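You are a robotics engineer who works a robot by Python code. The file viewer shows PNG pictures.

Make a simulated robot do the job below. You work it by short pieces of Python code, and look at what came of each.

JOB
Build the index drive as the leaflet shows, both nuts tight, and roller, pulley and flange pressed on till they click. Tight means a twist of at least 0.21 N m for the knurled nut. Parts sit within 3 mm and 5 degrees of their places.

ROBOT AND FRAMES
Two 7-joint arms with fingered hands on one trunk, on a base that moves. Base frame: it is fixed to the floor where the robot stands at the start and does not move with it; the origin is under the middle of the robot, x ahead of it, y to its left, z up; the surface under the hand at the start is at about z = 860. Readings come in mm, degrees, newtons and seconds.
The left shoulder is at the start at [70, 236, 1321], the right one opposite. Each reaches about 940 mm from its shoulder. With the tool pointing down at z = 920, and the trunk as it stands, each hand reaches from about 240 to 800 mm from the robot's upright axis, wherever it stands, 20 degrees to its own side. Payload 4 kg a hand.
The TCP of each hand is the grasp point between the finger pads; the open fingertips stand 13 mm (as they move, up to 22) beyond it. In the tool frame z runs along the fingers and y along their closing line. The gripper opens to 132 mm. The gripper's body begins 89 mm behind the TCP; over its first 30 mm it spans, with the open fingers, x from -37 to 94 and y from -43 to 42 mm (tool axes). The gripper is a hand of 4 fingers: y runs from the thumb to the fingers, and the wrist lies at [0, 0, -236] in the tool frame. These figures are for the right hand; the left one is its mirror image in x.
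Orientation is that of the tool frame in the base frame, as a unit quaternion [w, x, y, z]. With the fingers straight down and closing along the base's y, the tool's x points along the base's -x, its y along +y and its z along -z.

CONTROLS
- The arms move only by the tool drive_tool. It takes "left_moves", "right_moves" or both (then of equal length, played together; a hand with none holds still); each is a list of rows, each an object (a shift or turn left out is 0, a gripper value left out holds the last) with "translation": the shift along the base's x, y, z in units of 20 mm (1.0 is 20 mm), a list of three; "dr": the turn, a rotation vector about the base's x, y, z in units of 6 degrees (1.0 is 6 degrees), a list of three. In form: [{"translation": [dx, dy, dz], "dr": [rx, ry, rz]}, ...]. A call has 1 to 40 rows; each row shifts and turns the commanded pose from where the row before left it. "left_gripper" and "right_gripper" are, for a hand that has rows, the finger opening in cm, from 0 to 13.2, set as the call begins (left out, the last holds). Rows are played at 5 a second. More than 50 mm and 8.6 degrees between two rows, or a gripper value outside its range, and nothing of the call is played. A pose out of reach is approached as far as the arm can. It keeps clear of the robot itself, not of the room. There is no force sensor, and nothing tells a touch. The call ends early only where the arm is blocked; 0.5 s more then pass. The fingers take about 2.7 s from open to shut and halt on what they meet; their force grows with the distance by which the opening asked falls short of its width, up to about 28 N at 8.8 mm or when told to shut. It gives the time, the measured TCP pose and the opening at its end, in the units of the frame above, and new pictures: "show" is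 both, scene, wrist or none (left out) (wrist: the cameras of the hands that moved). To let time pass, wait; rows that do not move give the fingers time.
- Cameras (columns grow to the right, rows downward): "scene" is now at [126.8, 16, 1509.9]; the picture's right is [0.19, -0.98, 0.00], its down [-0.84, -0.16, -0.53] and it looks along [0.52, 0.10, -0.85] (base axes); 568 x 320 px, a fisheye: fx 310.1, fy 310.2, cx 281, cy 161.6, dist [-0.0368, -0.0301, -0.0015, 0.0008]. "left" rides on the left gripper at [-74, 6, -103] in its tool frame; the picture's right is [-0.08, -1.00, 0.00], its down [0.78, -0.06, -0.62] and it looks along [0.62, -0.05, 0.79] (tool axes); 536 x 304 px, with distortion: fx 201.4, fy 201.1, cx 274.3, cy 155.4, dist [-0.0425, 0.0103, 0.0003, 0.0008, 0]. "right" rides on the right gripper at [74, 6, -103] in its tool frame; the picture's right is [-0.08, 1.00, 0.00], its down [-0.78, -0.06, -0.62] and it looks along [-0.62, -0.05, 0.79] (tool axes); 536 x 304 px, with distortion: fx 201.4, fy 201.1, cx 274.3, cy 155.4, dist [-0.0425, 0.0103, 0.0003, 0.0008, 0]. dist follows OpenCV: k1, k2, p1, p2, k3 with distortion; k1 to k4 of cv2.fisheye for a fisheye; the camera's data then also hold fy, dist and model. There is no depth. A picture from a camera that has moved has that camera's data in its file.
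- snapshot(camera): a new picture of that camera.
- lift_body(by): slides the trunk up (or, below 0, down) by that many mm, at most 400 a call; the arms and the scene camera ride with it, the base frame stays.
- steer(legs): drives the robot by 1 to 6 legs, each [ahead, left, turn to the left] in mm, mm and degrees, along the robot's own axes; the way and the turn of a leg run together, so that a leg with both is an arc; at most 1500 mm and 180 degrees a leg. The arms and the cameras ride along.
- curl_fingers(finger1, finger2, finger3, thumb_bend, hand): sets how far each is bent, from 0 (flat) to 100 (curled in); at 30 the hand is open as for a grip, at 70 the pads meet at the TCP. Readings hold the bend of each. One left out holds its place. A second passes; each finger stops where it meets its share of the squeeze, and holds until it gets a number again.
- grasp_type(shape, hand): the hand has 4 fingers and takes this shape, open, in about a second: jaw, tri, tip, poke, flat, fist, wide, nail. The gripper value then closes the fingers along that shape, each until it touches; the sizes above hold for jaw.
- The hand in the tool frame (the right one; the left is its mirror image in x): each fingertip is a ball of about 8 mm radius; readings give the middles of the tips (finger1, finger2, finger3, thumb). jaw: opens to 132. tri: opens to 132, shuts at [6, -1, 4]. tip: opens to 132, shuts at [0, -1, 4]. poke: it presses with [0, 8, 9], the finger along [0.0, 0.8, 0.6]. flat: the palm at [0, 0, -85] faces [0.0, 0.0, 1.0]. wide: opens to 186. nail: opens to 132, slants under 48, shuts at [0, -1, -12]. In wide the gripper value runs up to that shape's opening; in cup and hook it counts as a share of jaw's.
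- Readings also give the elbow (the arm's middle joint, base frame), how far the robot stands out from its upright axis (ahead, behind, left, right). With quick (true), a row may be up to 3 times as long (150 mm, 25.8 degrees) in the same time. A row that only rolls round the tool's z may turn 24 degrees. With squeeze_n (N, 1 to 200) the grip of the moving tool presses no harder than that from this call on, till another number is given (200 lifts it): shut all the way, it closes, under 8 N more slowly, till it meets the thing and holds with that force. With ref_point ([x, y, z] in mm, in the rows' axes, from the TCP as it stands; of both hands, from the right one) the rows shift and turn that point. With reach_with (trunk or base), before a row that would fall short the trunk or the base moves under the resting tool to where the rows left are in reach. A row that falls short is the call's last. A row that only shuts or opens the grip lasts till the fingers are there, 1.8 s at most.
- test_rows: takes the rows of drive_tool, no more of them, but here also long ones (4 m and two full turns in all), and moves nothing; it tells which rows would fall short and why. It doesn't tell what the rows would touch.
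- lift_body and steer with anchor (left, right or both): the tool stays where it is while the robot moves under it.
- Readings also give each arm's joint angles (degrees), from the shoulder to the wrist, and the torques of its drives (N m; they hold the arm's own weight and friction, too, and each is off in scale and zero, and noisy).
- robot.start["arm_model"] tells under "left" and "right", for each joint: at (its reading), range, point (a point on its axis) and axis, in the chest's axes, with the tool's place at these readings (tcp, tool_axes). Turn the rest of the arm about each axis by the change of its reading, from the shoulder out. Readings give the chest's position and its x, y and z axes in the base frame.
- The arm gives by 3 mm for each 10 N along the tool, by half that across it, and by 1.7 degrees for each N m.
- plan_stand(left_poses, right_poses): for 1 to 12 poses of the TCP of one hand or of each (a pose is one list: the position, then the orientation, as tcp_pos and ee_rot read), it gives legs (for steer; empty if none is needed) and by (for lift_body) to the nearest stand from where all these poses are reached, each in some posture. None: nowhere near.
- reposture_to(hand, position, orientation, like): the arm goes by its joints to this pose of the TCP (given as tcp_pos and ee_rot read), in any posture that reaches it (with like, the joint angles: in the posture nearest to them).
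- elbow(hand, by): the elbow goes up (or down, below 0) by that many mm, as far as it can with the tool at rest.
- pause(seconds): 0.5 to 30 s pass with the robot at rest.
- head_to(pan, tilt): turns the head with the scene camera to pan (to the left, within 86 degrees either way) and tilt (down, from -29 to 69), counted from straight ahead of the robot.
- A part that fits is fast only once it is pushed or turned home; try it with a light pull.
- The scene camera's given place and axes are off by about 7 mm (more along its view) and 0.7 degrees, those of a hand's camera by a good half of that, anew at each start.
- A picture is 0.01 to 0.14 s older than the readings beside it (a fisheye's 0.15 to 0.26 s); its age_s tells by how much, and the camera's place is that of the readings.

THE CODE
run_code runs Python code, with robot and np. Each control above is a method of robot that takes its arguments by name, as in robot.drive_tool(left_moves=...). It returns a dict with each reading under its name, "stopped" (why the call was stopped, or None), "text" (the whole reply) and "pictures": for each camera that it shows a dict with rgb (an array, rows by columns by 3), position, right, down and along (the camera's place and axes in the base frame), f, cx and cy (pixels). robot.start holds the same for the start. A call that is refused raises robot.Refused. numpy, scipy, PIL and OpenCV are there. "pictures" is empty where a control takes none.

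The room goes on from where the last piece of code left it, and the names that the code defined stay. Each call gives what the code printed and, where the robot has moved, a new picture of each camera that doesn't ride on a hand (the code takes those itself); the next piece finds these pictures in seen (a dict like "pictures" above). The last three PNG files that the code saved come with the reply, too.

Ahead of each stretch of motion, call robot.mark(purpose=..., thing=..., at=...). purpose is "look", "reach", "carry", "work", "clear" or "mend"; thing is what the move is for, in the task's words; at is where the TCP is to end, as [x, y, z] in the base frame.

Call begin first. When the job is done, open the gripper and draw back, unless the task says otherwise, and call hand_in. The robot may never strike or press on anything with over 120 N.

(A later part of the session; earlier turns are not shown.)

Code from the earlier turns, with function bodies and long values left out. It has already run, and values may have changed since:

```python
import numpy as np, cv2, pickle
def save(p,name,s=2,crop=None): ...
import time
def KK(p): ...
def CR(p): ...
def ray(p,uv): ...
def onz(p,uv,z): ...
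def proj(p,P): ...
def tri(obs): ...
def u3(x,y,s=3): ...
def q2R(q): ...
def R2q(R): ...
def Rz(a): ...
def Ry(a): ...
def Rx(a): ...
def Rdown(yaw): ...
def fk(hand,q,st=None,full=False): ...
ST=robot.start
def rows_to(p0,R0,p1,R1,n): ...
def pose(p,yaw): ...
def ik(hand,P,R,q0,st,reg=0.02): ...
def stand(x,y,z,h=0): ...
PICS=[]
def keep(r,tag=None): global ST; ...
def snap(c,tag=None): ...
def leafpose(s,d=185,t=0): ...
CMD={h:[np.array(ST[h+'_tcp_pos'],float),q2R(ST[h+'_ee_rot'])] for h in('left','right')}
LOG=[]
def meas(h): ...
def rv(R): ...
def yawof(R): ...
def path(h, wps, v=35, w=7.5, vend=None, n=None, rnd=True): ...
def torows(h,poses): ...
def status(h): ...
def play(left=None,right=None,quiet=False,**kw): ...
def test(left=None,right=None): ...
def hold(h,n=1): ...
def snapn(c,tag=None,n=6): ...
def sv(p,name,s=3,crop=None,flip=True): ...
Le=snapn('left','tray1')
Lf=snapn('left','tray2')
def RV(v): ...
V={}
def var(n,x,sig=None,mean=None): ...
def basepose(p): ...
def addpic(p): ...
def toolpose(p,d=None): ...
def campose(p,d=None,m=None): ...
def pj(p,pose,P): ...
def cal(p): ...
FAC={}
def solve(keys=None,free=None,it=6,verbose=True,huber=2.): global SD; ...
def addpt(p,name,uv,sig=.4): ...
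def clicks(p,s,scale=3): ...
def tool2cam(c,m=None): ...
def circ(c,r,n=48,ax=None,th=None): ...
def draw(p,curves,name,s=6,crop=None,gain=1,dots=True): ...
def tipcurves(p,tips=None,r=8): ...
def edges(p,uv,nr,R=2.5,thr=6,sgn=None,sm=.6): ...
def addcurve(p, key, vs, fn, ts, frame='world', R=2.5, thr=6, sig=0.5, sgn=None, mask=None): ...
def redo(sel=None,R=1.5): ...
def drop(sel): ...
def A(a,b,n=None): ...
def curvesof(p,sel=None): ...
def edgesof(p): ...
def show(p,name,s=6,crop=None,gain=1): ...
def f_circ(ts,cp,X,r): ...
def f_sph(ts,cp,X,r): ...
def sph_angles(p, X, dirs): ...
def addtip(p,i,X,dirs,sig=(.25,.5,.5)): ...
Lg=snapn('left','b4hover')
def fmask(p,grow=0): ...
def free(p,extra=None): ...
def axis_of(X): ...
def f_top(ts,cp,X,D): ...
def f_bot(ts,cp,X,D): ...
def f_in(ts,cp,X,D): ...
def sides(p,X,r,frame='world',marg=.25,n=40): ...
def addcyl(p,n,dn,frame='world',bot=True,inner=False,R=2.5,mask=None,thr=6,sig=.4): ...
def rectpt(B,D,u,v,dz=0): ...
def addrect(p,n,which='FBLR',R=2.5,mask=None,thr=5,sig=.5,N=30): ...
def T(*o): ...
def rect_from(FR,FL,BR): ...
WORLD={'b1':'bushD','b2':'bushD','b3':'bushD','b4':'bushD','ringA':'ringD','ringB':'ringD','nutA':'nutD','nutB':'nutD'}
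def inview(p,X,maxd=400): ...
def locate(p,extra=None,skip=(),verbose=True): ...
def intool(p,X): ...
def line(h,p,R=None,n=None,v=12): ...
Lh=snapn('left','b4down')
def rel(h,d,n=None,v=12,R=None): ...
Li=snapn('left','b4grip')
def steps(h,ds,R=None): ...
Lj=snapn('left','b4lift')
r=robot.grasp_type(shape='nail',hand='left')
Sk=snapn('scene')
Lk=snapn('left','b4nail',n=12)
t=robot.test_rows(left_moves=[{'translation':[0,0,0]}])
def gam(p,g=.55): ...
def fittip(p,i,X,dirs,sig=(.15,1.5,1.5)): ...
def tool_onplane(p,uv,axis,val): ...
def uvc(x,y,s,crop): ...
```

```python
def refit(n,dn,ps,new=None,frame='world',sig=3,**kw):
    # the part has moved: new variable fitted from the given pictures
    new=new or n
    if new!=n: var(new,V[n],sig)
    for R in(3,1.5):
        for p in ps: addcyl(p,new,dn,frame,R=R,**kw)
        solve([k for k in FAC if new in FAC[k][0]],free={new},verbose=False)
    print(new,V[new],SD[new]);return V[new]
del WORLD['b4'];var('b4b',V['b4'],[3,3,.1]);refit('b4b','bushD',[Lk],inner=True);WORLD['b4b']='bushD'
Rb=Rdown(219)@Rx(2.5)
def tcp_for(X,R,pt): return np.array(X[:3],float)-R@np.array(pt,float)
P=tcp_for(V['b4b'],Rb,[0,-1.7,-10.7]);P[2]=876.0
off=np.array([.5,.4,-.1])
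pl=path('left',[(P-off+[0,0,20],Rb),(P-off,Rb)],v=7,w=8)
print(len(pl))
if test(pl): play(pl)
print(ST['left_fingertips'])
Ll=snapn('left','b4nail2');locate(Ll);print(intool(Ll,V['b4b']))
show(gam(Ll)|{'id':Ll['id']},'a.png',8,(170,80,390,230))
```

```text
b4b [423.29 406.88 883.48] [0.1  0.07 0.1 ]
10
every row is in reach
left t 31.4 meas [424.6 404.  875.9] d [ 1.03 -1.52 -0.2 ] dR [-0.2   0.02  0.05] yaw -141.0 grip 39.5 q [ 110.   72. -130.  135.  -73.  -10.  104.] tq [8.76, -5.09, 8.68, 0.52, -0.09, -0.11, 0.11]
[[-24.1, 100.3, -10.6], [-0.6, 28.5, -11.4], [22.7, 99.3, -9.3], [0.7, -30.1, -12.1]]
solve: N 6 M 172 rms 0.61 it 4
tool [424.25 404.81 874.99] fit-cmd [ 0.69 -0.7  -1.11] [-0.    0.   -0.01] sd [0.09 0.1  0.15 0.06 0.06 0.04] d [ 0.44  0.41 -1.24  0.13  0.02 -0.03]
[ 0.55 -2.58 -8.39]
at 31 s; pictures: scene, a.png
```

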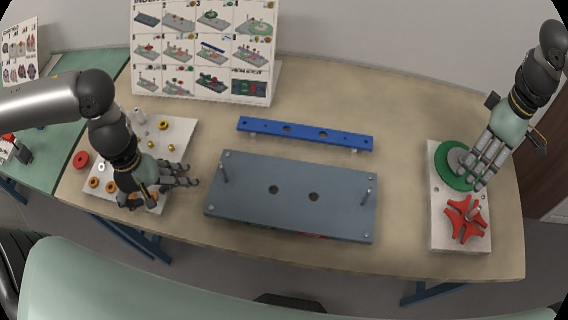

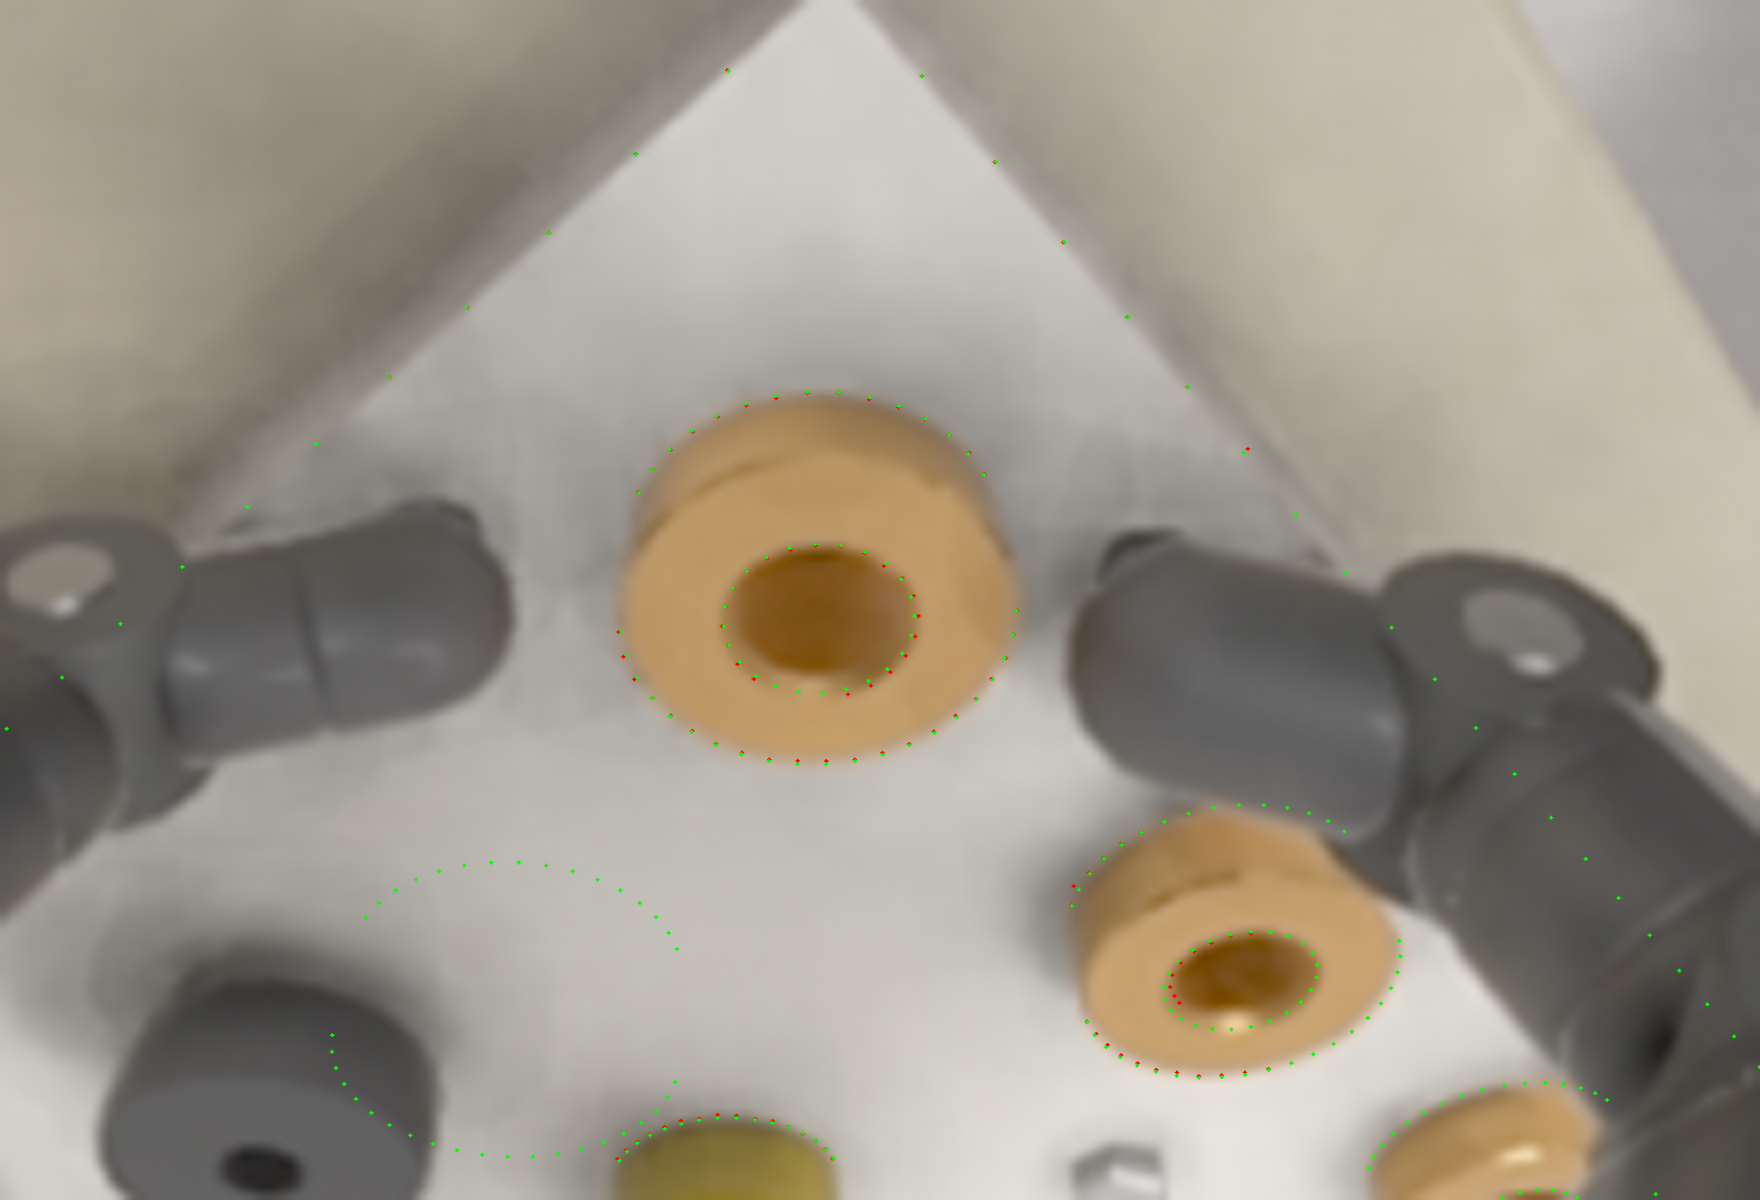

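```python
print(onz(cal(Ll),uvc(262,1168,8,(170,80)),890),V['nutB'])
Sl=snapn('scene');sv(Sl,'b.png',10,(90,120,220,230));sv(gam(Ll),'a.png',3)
draw(gam(Lk),curvesof(Lk),'c.png',3)
```

```text
[502.92 408.51 890.  ] [474.45 416.18 889.87]
at 31 s; pictures: b.png, a.png, c.png
```

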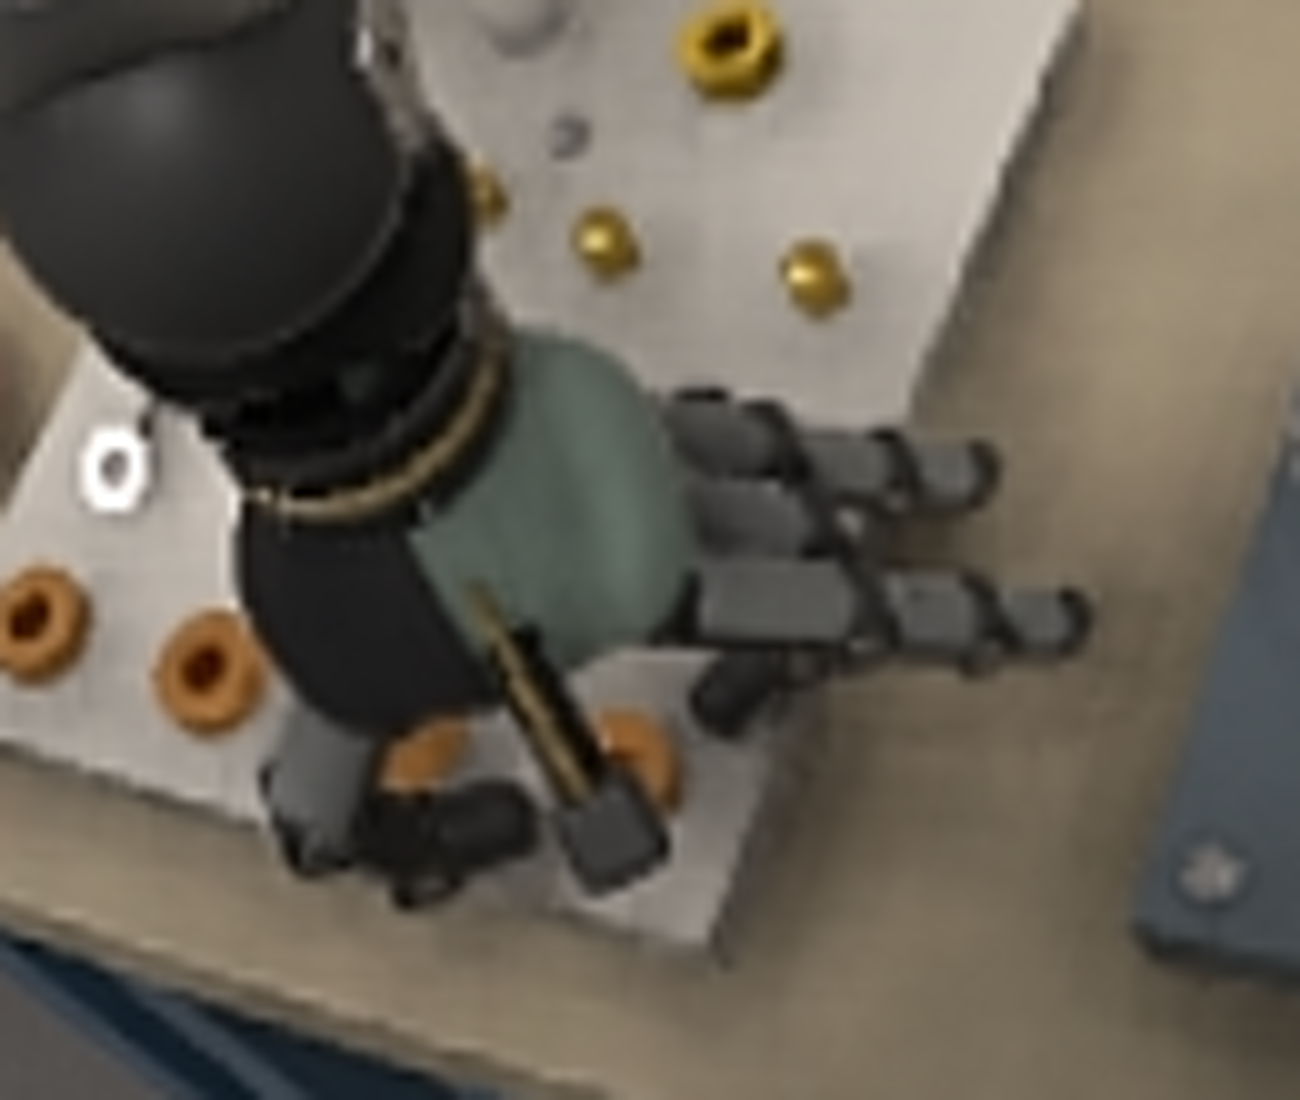

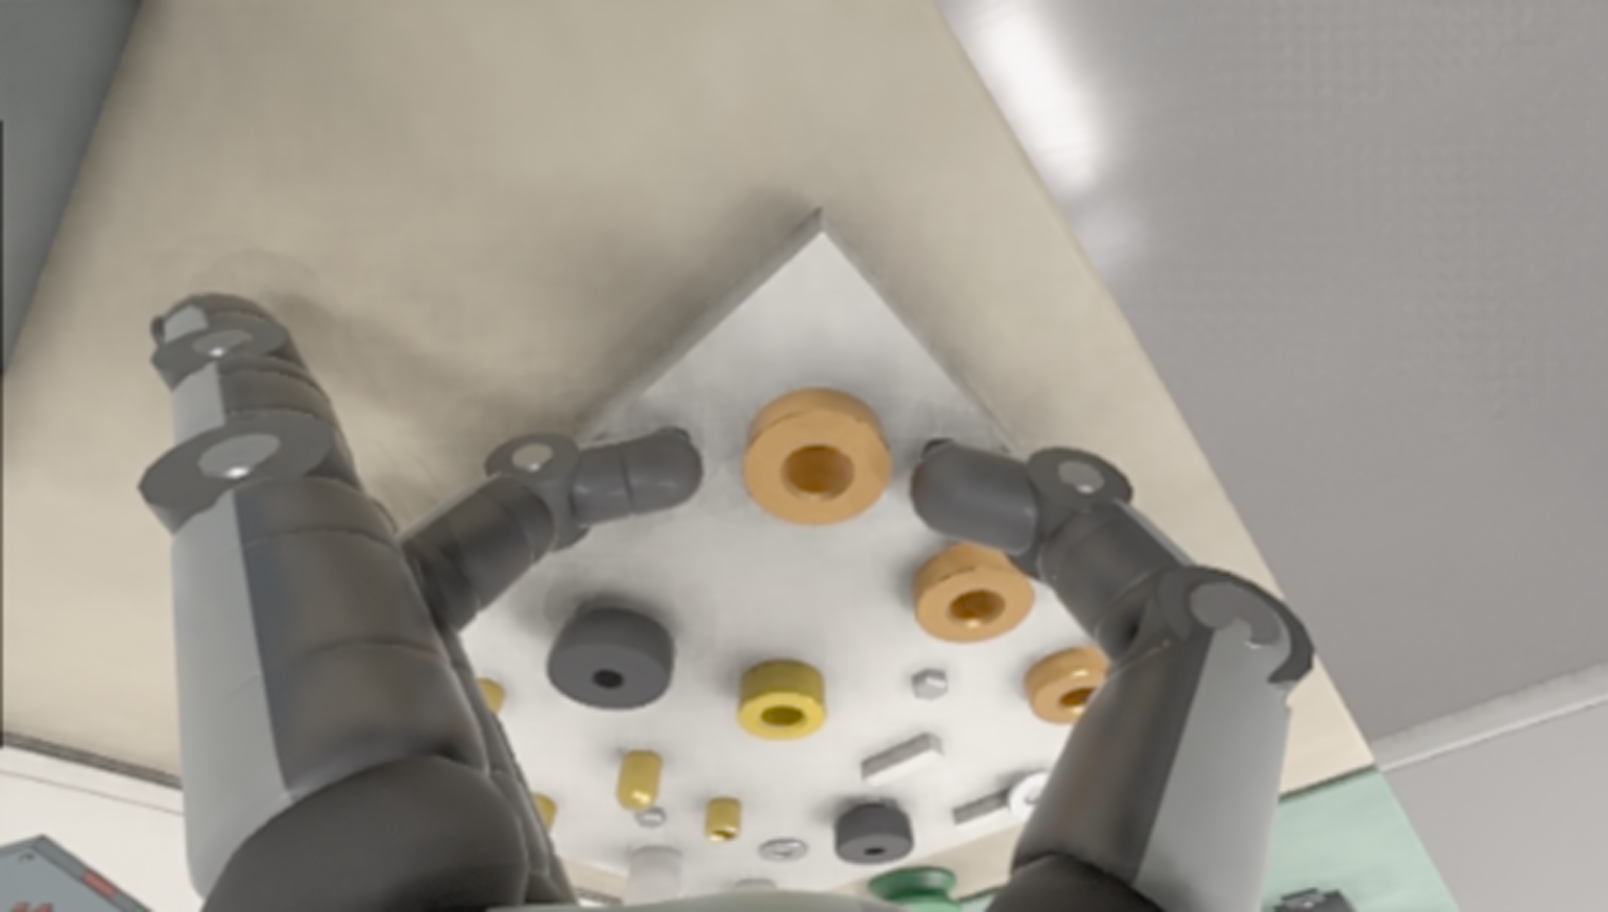

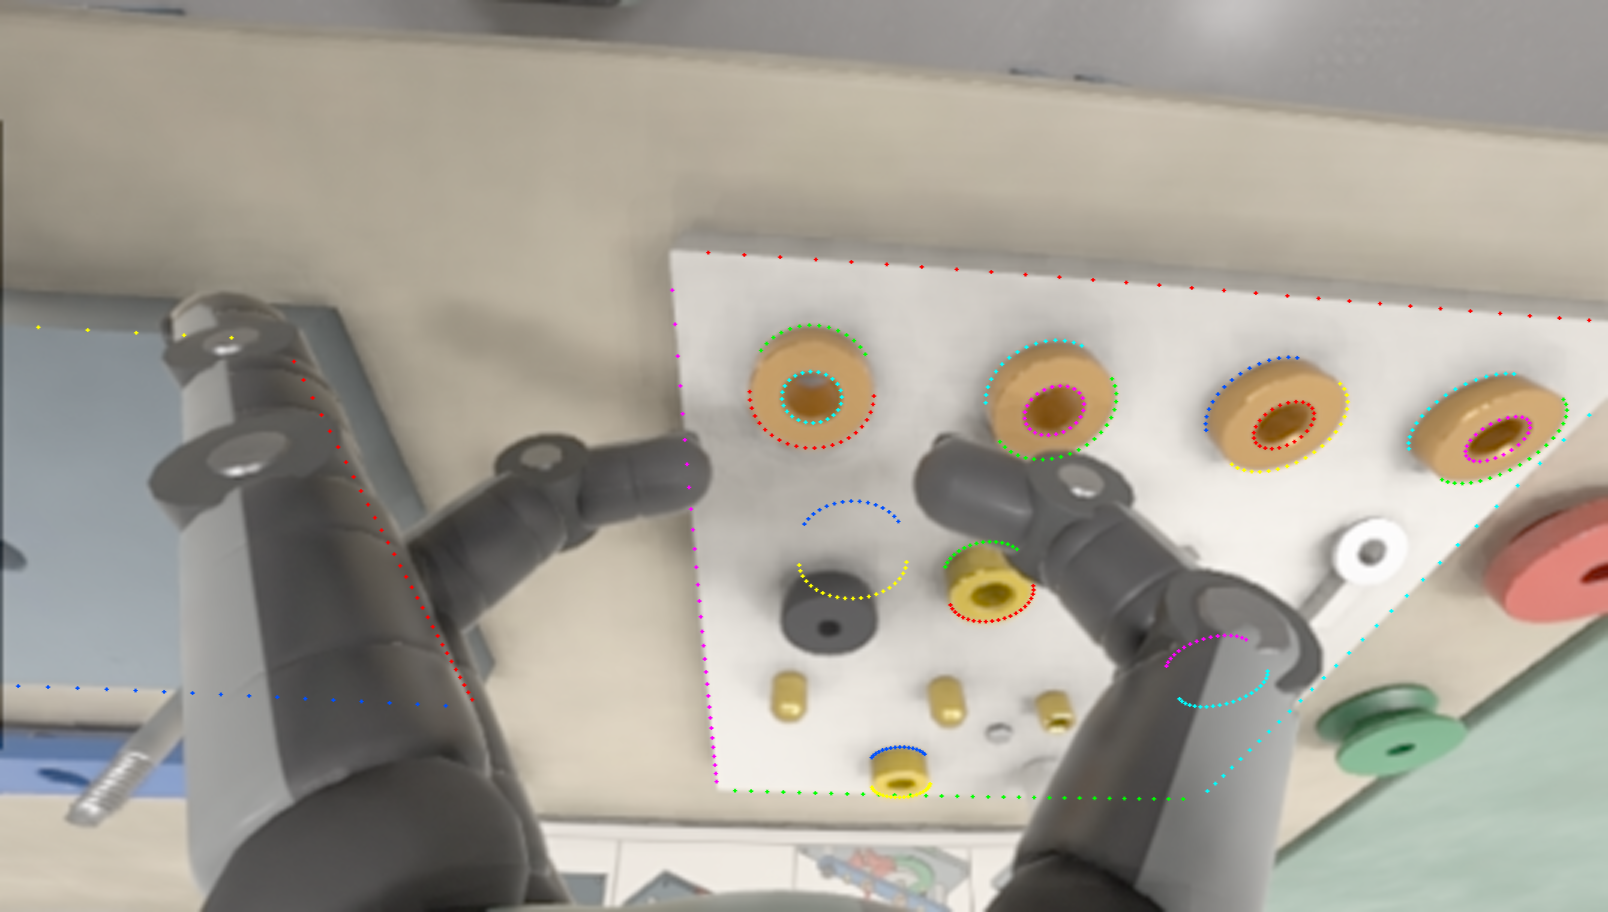

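```python
late=[p['id'] for p in PICS if p['id']>Lj['id']]
drop(lambda k:k[0] in late and ':nutB:' in k[1])
del WORLD['nutB'];var('nutB2',[502.9,408.5,889.9],[3,3,.3]);V['nutD'][1]=12;refit('nutB2','nutD',[Lk,Ll]);WORLD['nutB2']='nutD'
t0=time.time();solve(it=4);redo(R=1.5);solve(it=3);print(time.time()-t0)
for n in ['m_left','m_right','tray','plate','b4b','bushD','nutD','ringD','rf','rt']+['d%d'%p['id'] for p in (Le,Lf,Lg,Lh,Li,Lk,Ll)]: print(n,V[n],SD[n])
f=fittip(Ll,1,[0,27.5,-11],(-25,90));t=fittip(Ll,3,[0,-30,-11],(95,215));tp,Rp=toolpose(Ll)
print(f,t,'heights',(tp+Rp@f)[2]-V['tray'][2],(tp+Rp@t)[2]-V['tray'][2],'tool',tp,tp-CMD['left'][0],intool(Ll,V['b4b']))
```

```text
nutB2 [505.19 408.76 889.18] [0.27 0.12 0.18]
solve: N 293 M 5199 rms 0.45 it 4
solve: N 293 M 5196 rms 0.44 it 3
18.24387764930725
m_left [-0.67 -4.    0.51 -0.09  0.07  0.34] [0.19 0.22 0.27 0.04 0.05 0.05]
m_right [ 0.52  1.11  1.27 -0.21 -0.07  0.08] [0.28 0.3  0.38 0.07 0.06 0.06]
tray [531.25 485.22 875.39  -5.92] [0.29 0.27 0.21 0.06]
plate [466.24  99.6  879.32  -5.92] [0.29 0.27 0.23 0.05]
b4b [423.1  406.76 883.52] [0.26 0.24 0.1 ]
bushD [14.78  8.63  7.17] [0.03 0.07 0.03]
nutD [15.09 10.18  4.  ] [0.05 0.15 2.  ]
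ringD [12.76 11.09  6.63] [0.05 0.13 0.08]
rf [7.76] [0.12]
rt [9.25] [0.21]
d12 [-0.37 -0.19  0.4  -0.01  0.07  0.07] [0.32 0.3  0.24 0.06 0.08 0.04]
d14 [-0.18  0.15  0.47 -0.02  0.01  0.  ] [0.25 0.24 0.21 0.04 0.05 0.04]
d16 [-0.41  0.49 -0.66 -0.05  0.02  0.02] [0.23 0.24 0.21 0.04 0.05 0.04]
d19 [-0.17 -0.21 -0.4  -0.07  0.06 -0.01] [0.23 0.23 0.22 0.04 0.04 0.04]
d20 [ 0.4   0.93 -1.04  0.05  0.01 -0.01] [0.24 0.24 0.23 0.04 0.04 0.04]
d24 [ 0.11 -0.4  -0.33  0.05 -0.06 -0.08] [0.23 0.24 0.22 0.04 0.05 0.04]
d25 [ 0.11  0.25 -0.79  0.04 -0.03 -0.  ] [0.26 0.25 0.25 0.06 0.06 0.05]
[ -0.01  27.66 -10.39] [  0.01 -30.06 -11.44] heights 9.274964196183987 12.731997945292392 tool [423.92 404.65 875.43] [ 0.36 -0.87 -0.67] [ 0.69 -2.49 -7.99]
at 31 s; pictures: none, as the robot has not moved
```

```python
def aim(h,p,target):
    # commanded position that should bring the tool to target, from the error seen in picture p
    return np.array(target,float)-(toolpose(p)[0]-p['cmd'][0])
Rb=Rdown(219)
P=tcp_for(V['b4b'],Rb,[0,-.6,0]);P[2]=874.0
play(left=line('left',aim('left',Ll,P),Rb,n=2))
Lm=snapn('left','b4nail3');locate(Lm)
def tipsvis(p,f0,t0,nail=True):
    f=fittip(p,1,f0,(-25,90) if nail else (-70,50));t=fittip(p,3,t0,(95,215) if nail else (150,280));tp,Rp=toolpose(p)
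    print('tips',f,t,'z',(tp+Rp@f)[2].round(2),(tp+Rp@t)[2].round(2),'gap %.2f mid %.2f'%(f[1]-t[1]-17,(f[1]-7.76+t[1]+9.25)/2));return f,t
tipsvis(Lm,f,t);print(intool(Lm,V['b4b']),ST['left_fingertips'])
draw(gam(Lm),[],'a.png',8,(170,100,390,200))
```

```text
left t 32.1 meas [423.2 407.2 873.7] d [ 0.07  0.03 -0.97] dR [0.22 0.08 0.01] yaw -141.0 grip 39.5 q [ 108.   76. -127.  135.  -73.  -11.  101.] tq [8.76, -6.09, 8.84, 0.72, -0.01, -0.09, 0.11]
solve: N 6 M 198 rms 0.53 it 3
tool [423.28 406.76 873.59] fit-cmd [ 0.15 -0.41 -1.07] [0.11 0.05 0.11] sd [0.09 0.08 0.13 0.05 0.05 0.04] d [ 0.58 -0.45 -0.17 -0.03 -0.06  0.07]
tips [ -0.01  27.65 -10.37] [  0.01 -30.04 -11.58] z 883.9 885.23 gap 40.69 mid -0.45
[-0.13 -0.13 -9.93] [[-24.1, 100.3, -10.6], [-0.6, 28.5, -11.4], [22.7, 99.3, -9.3], [0.7, -30.1, -12.1]]
at 32 s; pictures: scene, a.png
```

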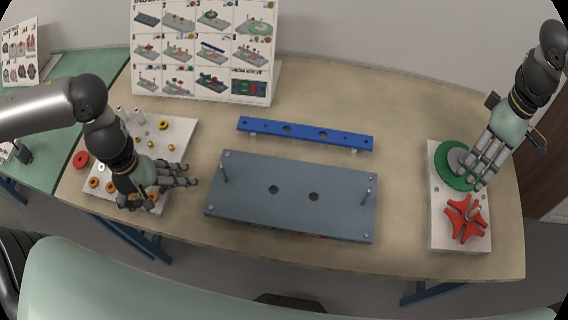

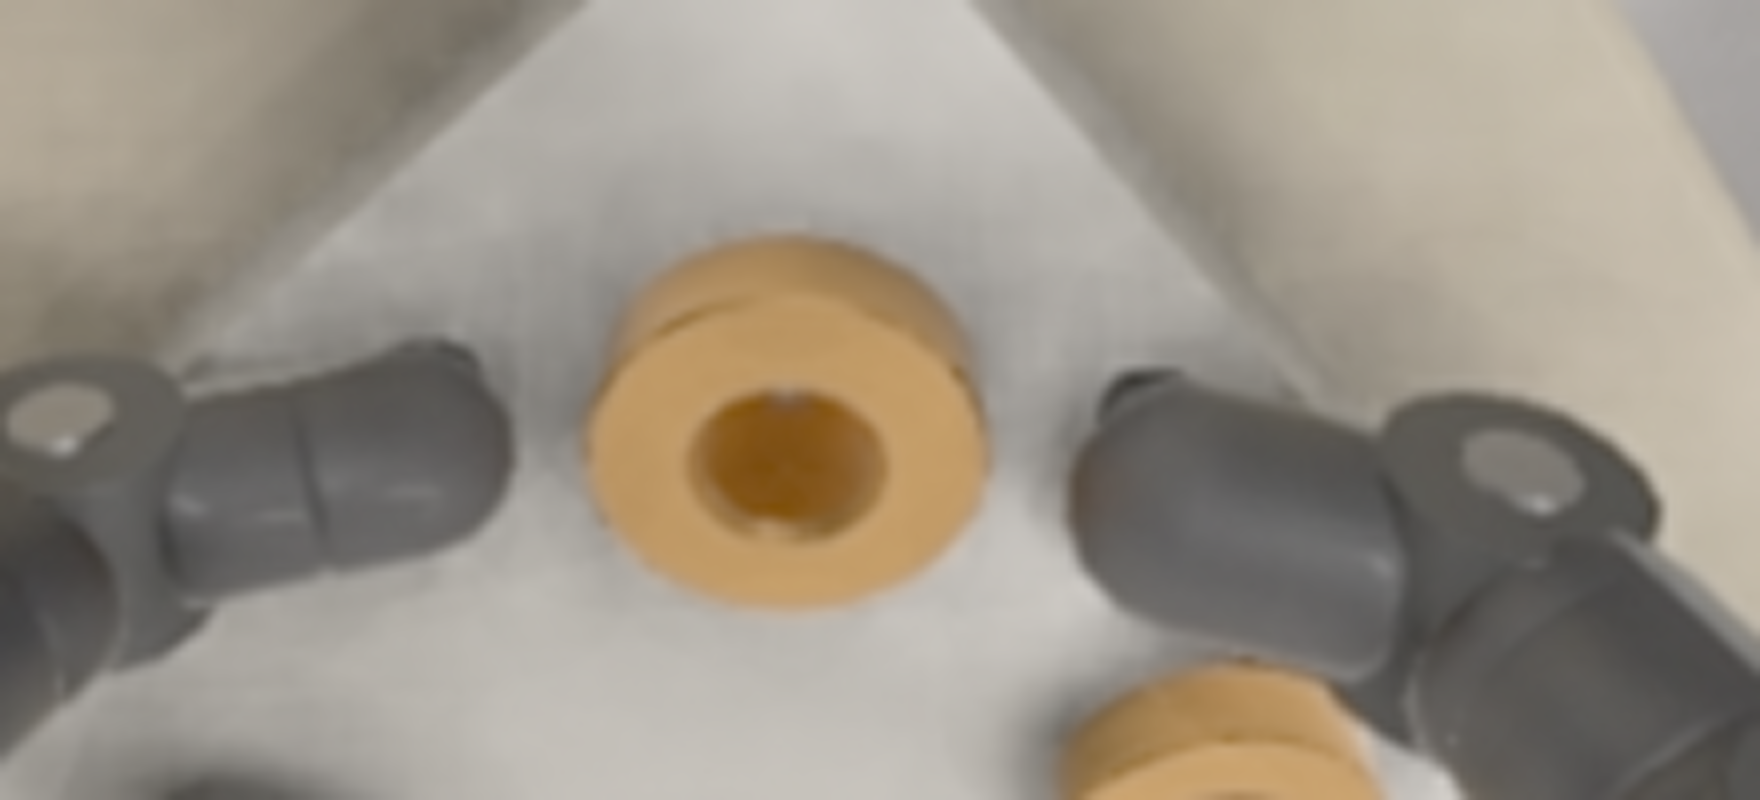

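```python
play(left=steps('left',[-.6]))
play(left=hold('left',5),left_gripper=0,squeeze_n=8)
Ln=snapn('left','b4grip2');locate(Ln,skip=['b4b']);f,t=tipsvis(Ln,[0,22,-10.5],[0,-24.5,-11.5]);print(intool(Ln,V['b4b']),ST['left_fingertips'])
draw(gam(Ln),[pj(Ln,campose(Ln),f_top(A(0,360),0,V['b4b'],V['bushD']))],'a.png',8,(170,100,390,200))
```

```text
left t 32.4 meas [423.7 406.8 873.8] d [ 0.57 -0.37 -0.27] dR [0.22 0.08 0.01] yaw -141.0 grip 39.5 q [ 108.   76. -127.  135.  -73.  -11.  101.] tq [8.62, -5.59, 8.76, 1.25, -0.13, -0.08, 0.16]
left t 34.4 meas [422.9 407.  873.6] d [-0.23 -0.17 -0.47] dR [0.29 0.22 0.01] yaw -141.0 grip 24.7 q [ 108.   76. -127.  135.  -73.  -11.  101.] tq [8.11, -5.23, 7.98, 0.74, -0.6, -0.05, 0.14]
solve: N 6 M 129 rms 0.48 it 3
tool [423.   406.52 873.64] fit-cmd [-0.13 -0.65 -0.43] [0.19 0.11 0.04] sd [0.12 0.11 0.15 0.05 0.06 0.05] d [ 0.66 -0.5   0.03 -0.02 -0.08  0.02]
tips [  0.01  19.24 -10.84] [  0.01 -23.08 -12.48] z 884.4 886.21 gap 25.31 mid -1.18
[ 0.24 -0.16 -9.88] [[-22.5, 84.7, 0.8], [-0.1, 18.6, -11.5], [22.5, 89.4, -1.0], [0.1, -23.0, -12.9]]
at 34 s; pictures: scene, a.png
```

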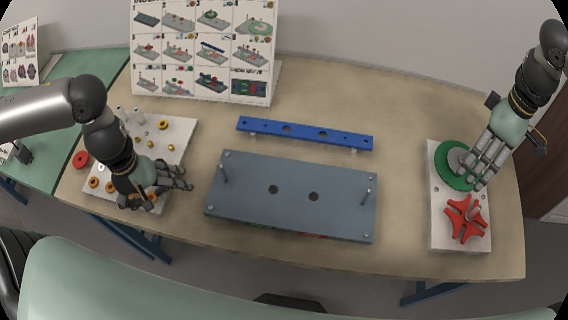

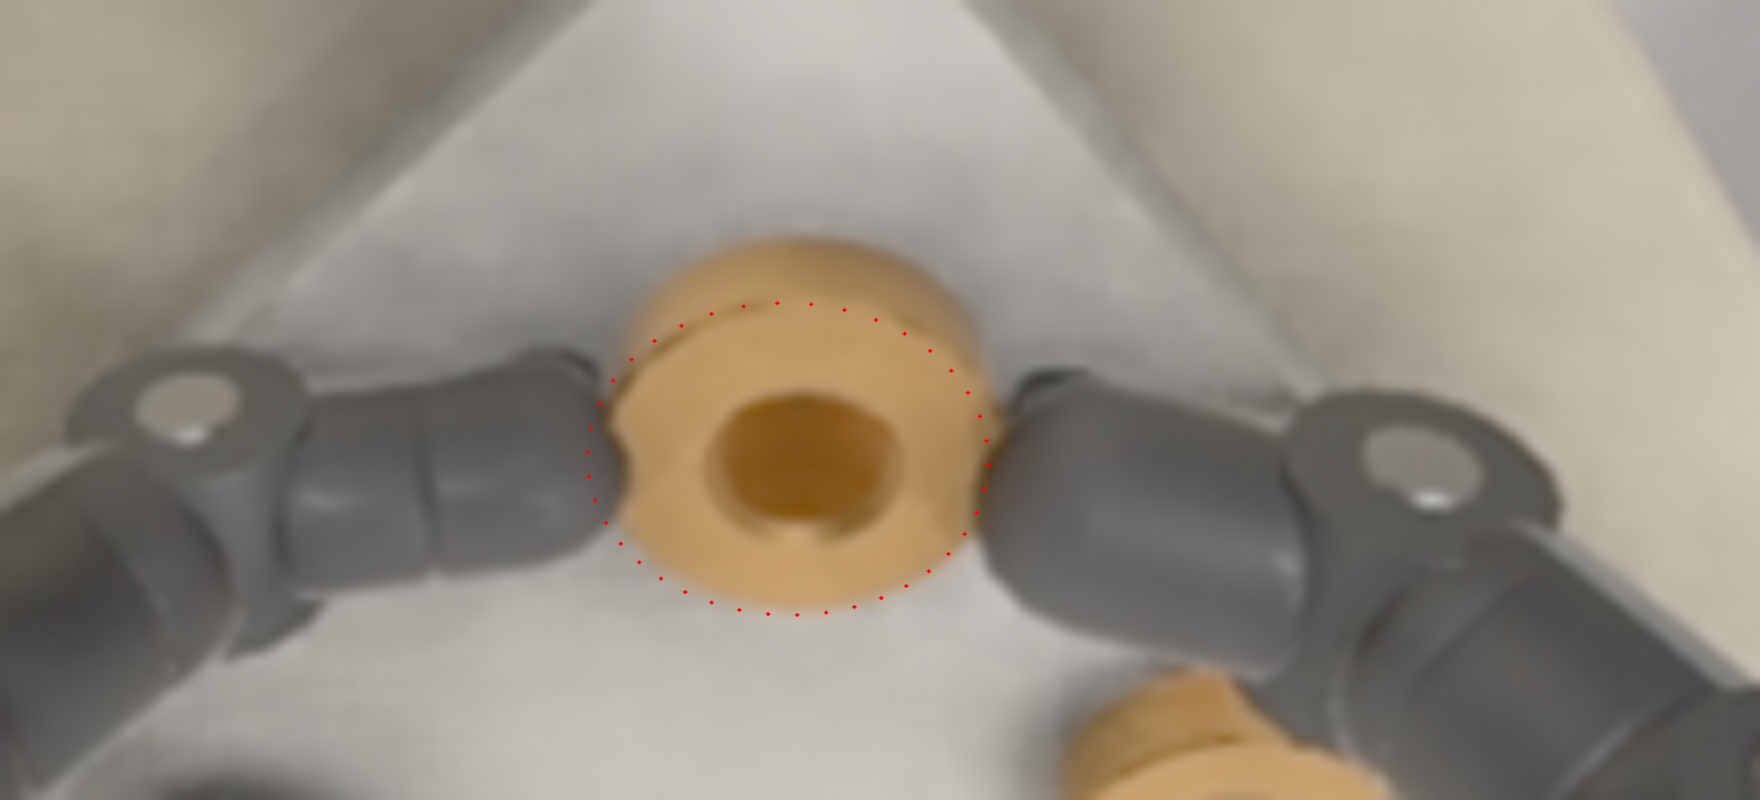

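```python
print(ST['left_bend'],LOG[-1][3]['text'])
print(robot.test_rows(left_moves=[{'translation':[0,0,0]}])['text'])
Ln2=snapn('left','b4grip2b');sv(gam(Ln2),'a.png',3);Sn=snapn('scene');sv(Sn,'b.png',10,(90,120,220,230))
```

```text
[19.0, 69.0, 15.0, 50.0] time: 34.4
left_tcp_pos: [422.9, 407.0, 873.6]
left_ee_rot: [-0.003, 0.943, 0.334, -0.001]
left_grip_width: 24.7
left_shape: nail
left_bend: [19.0, 69.0, 15.0, 50.0]
left_fingertips: [[-22.5, 84.7, 0.8], [-0.1, 18.6, -11.5], [22.5, 89.4, -1.0], [0.1, -23.0, -12.9]]
left_joint angles: [107.5, 75.8, -127.1, 135.3, -72.7, -11.2, 101.2]
left_joint torques: [8.11, -5.23, 7.98, 0.74, -0.6, -0.05, 0.14]
left_elbow: [295.7, 641.2, 1276.6]
right_tcp_pos: [498.9, -269.7, 1030.6]
right_ee_rot: [0.001, -0.421, 0.907, 0.002]
right_grip_width: 132.2
right_shape: jaw
right_bend: [30.0, 30.0, 30.0, 30.0]
right_fingertips: [[22.7, 74.3, 5.0], [-0.1, 73.1, 4.4], [-23.3, 73.7, 5.0], [0.1, -75.1, 4.3]]
right_joint angles: [133.6, 53.0, -132.7, 115.3, -74.0, 19.8, -0.1]
right_joint torques: [13.61, -6.19, 7.13, -3.82, 0.21, -0.33, 0.1]
right_elbow: [259.3, -424.2, 1404.1]
left joints allow a turn about the tool's z of: [270.0, -70.0]
trunk travel left (down, up): [-740.0, 200.0]
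robot x, y, heading: [59.5, 97.5, -5.9]
stands out: [551.0, 288.0, 642.0, 582.0]
chest position: [62.6, 97.8, 1262.6]
chest axes: [[0.9949, -0.1006, -0.0028], [0.1007, 0.9949, 0.0001], [0.0028, -0.0004, 1.0]]
head pan, tilt: [10.8, 58.1]
every row is in reach
left fingertips at the last pose, as now bent (base frame): [[459.0, 326.0, 873.0], [435.0, 392.0, 885.0], [497.0, 352.0, 875.0], [409.0, 425.0, 887.0]]
at 34 s; pictures: scene, a.png, b.png
```

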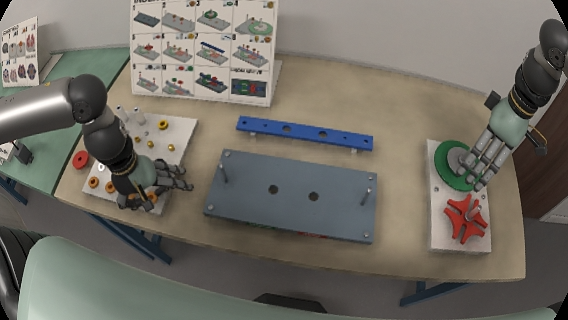

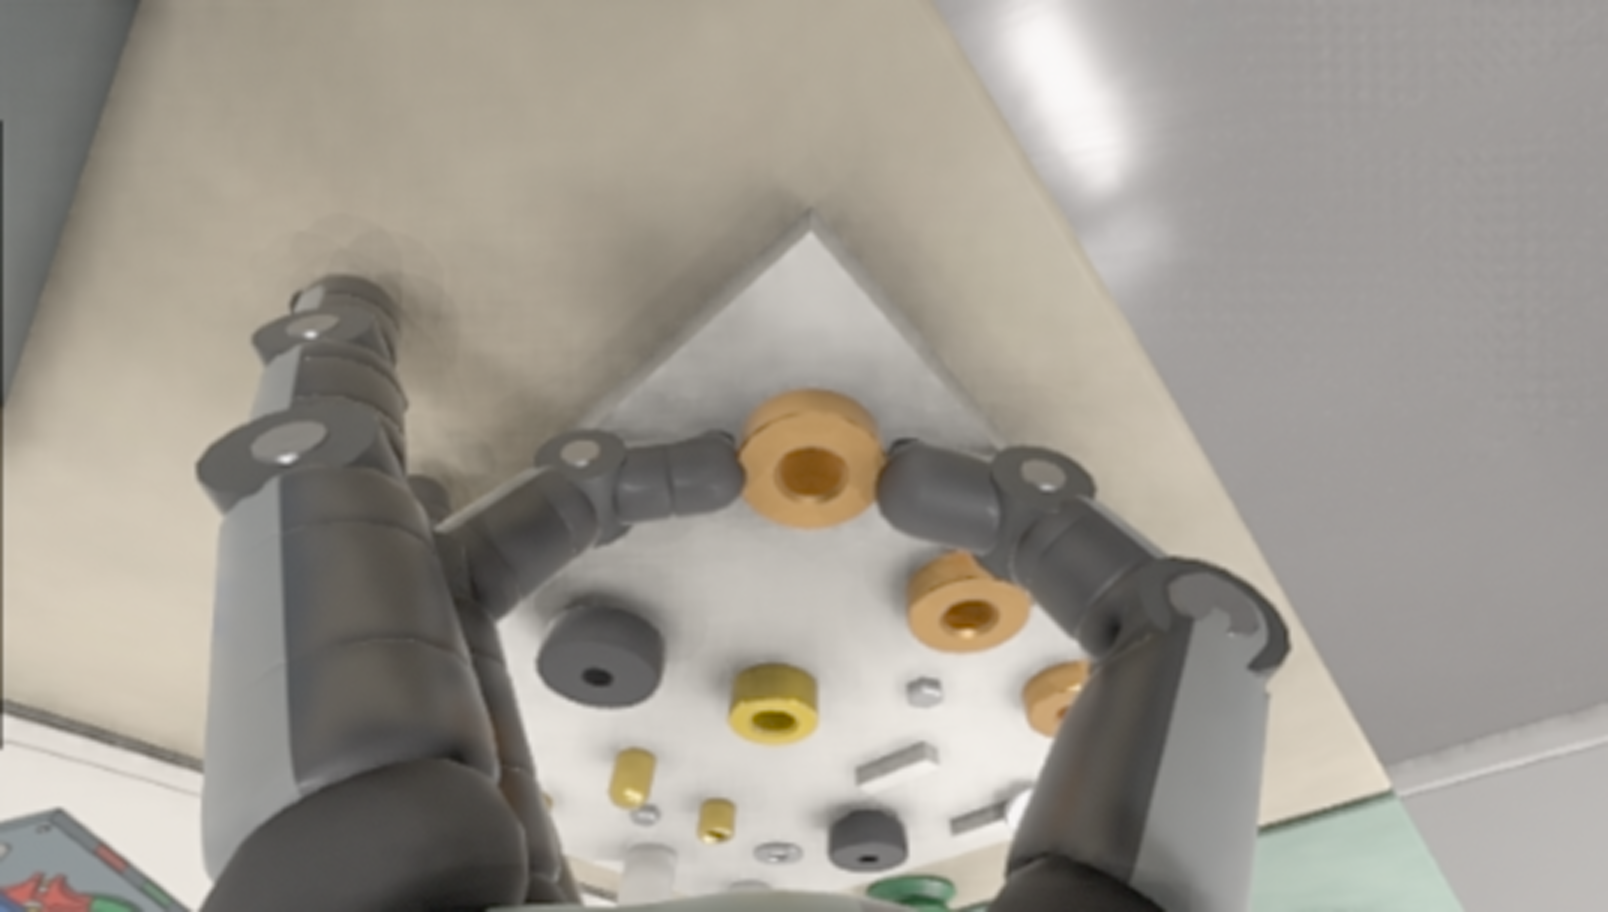

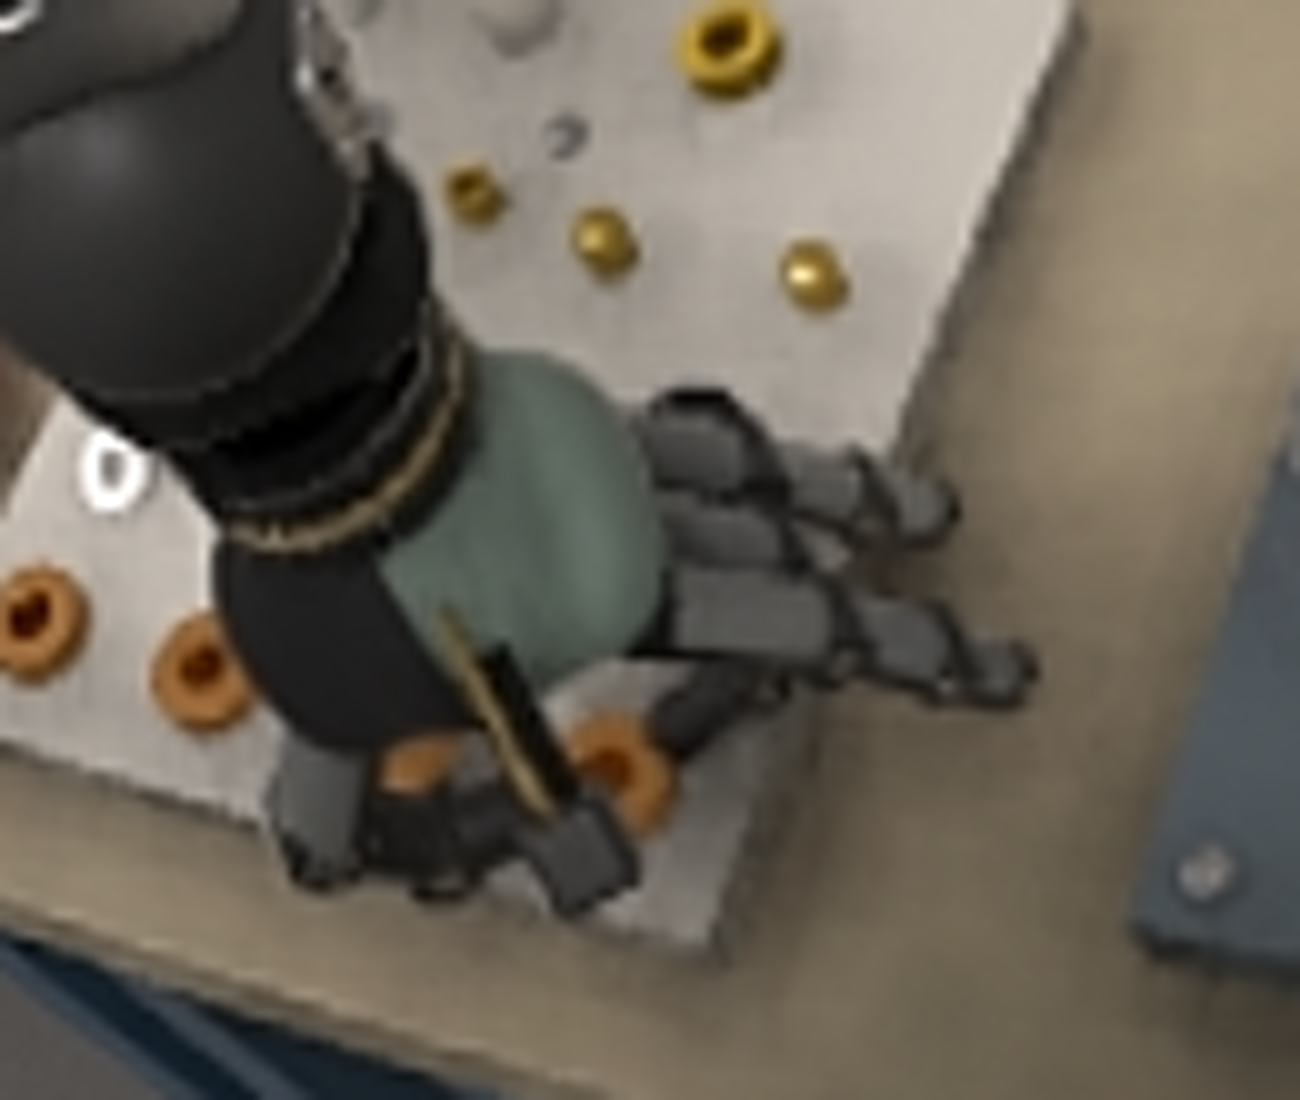

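```python
del WORLD['b4b']
robot.mark(purpose='carry',thing='first bush to the left hole of the base plate',at=[470.6,141.8,879])
play(left=steps('left',[4,8,8,10]))
print(ST['left_fingertips'],ST['left_bend'])
Lo=snapn('left','b4lift2');sv(gam(Lo),'a.png',3);sv(gam(Lo),'b.png',8,(170,100,390,200))
```

```text
left t 35.7 meas [423.7 407.8 904.3] d [0.57 0.63 0.23] dR [0.22 0.08 0.01] yaw -141.0 grip 22.6 q [ 111.   77. -124.  138.  -78.   -7.  103.] tq [8.14, -6.87, 9.44, 0.43, -0.16, 0.0, 0.17]
[[-23.0, 78.5, 3.6], [0.7, 18.4, -11.0], [23.8, 86.5, -0.3], [-0.1, -22.8, -12.1]] [26.0, 70.0, 17.0, 50.0]
at 36 s; pictures: scene, a.png, b.png
```

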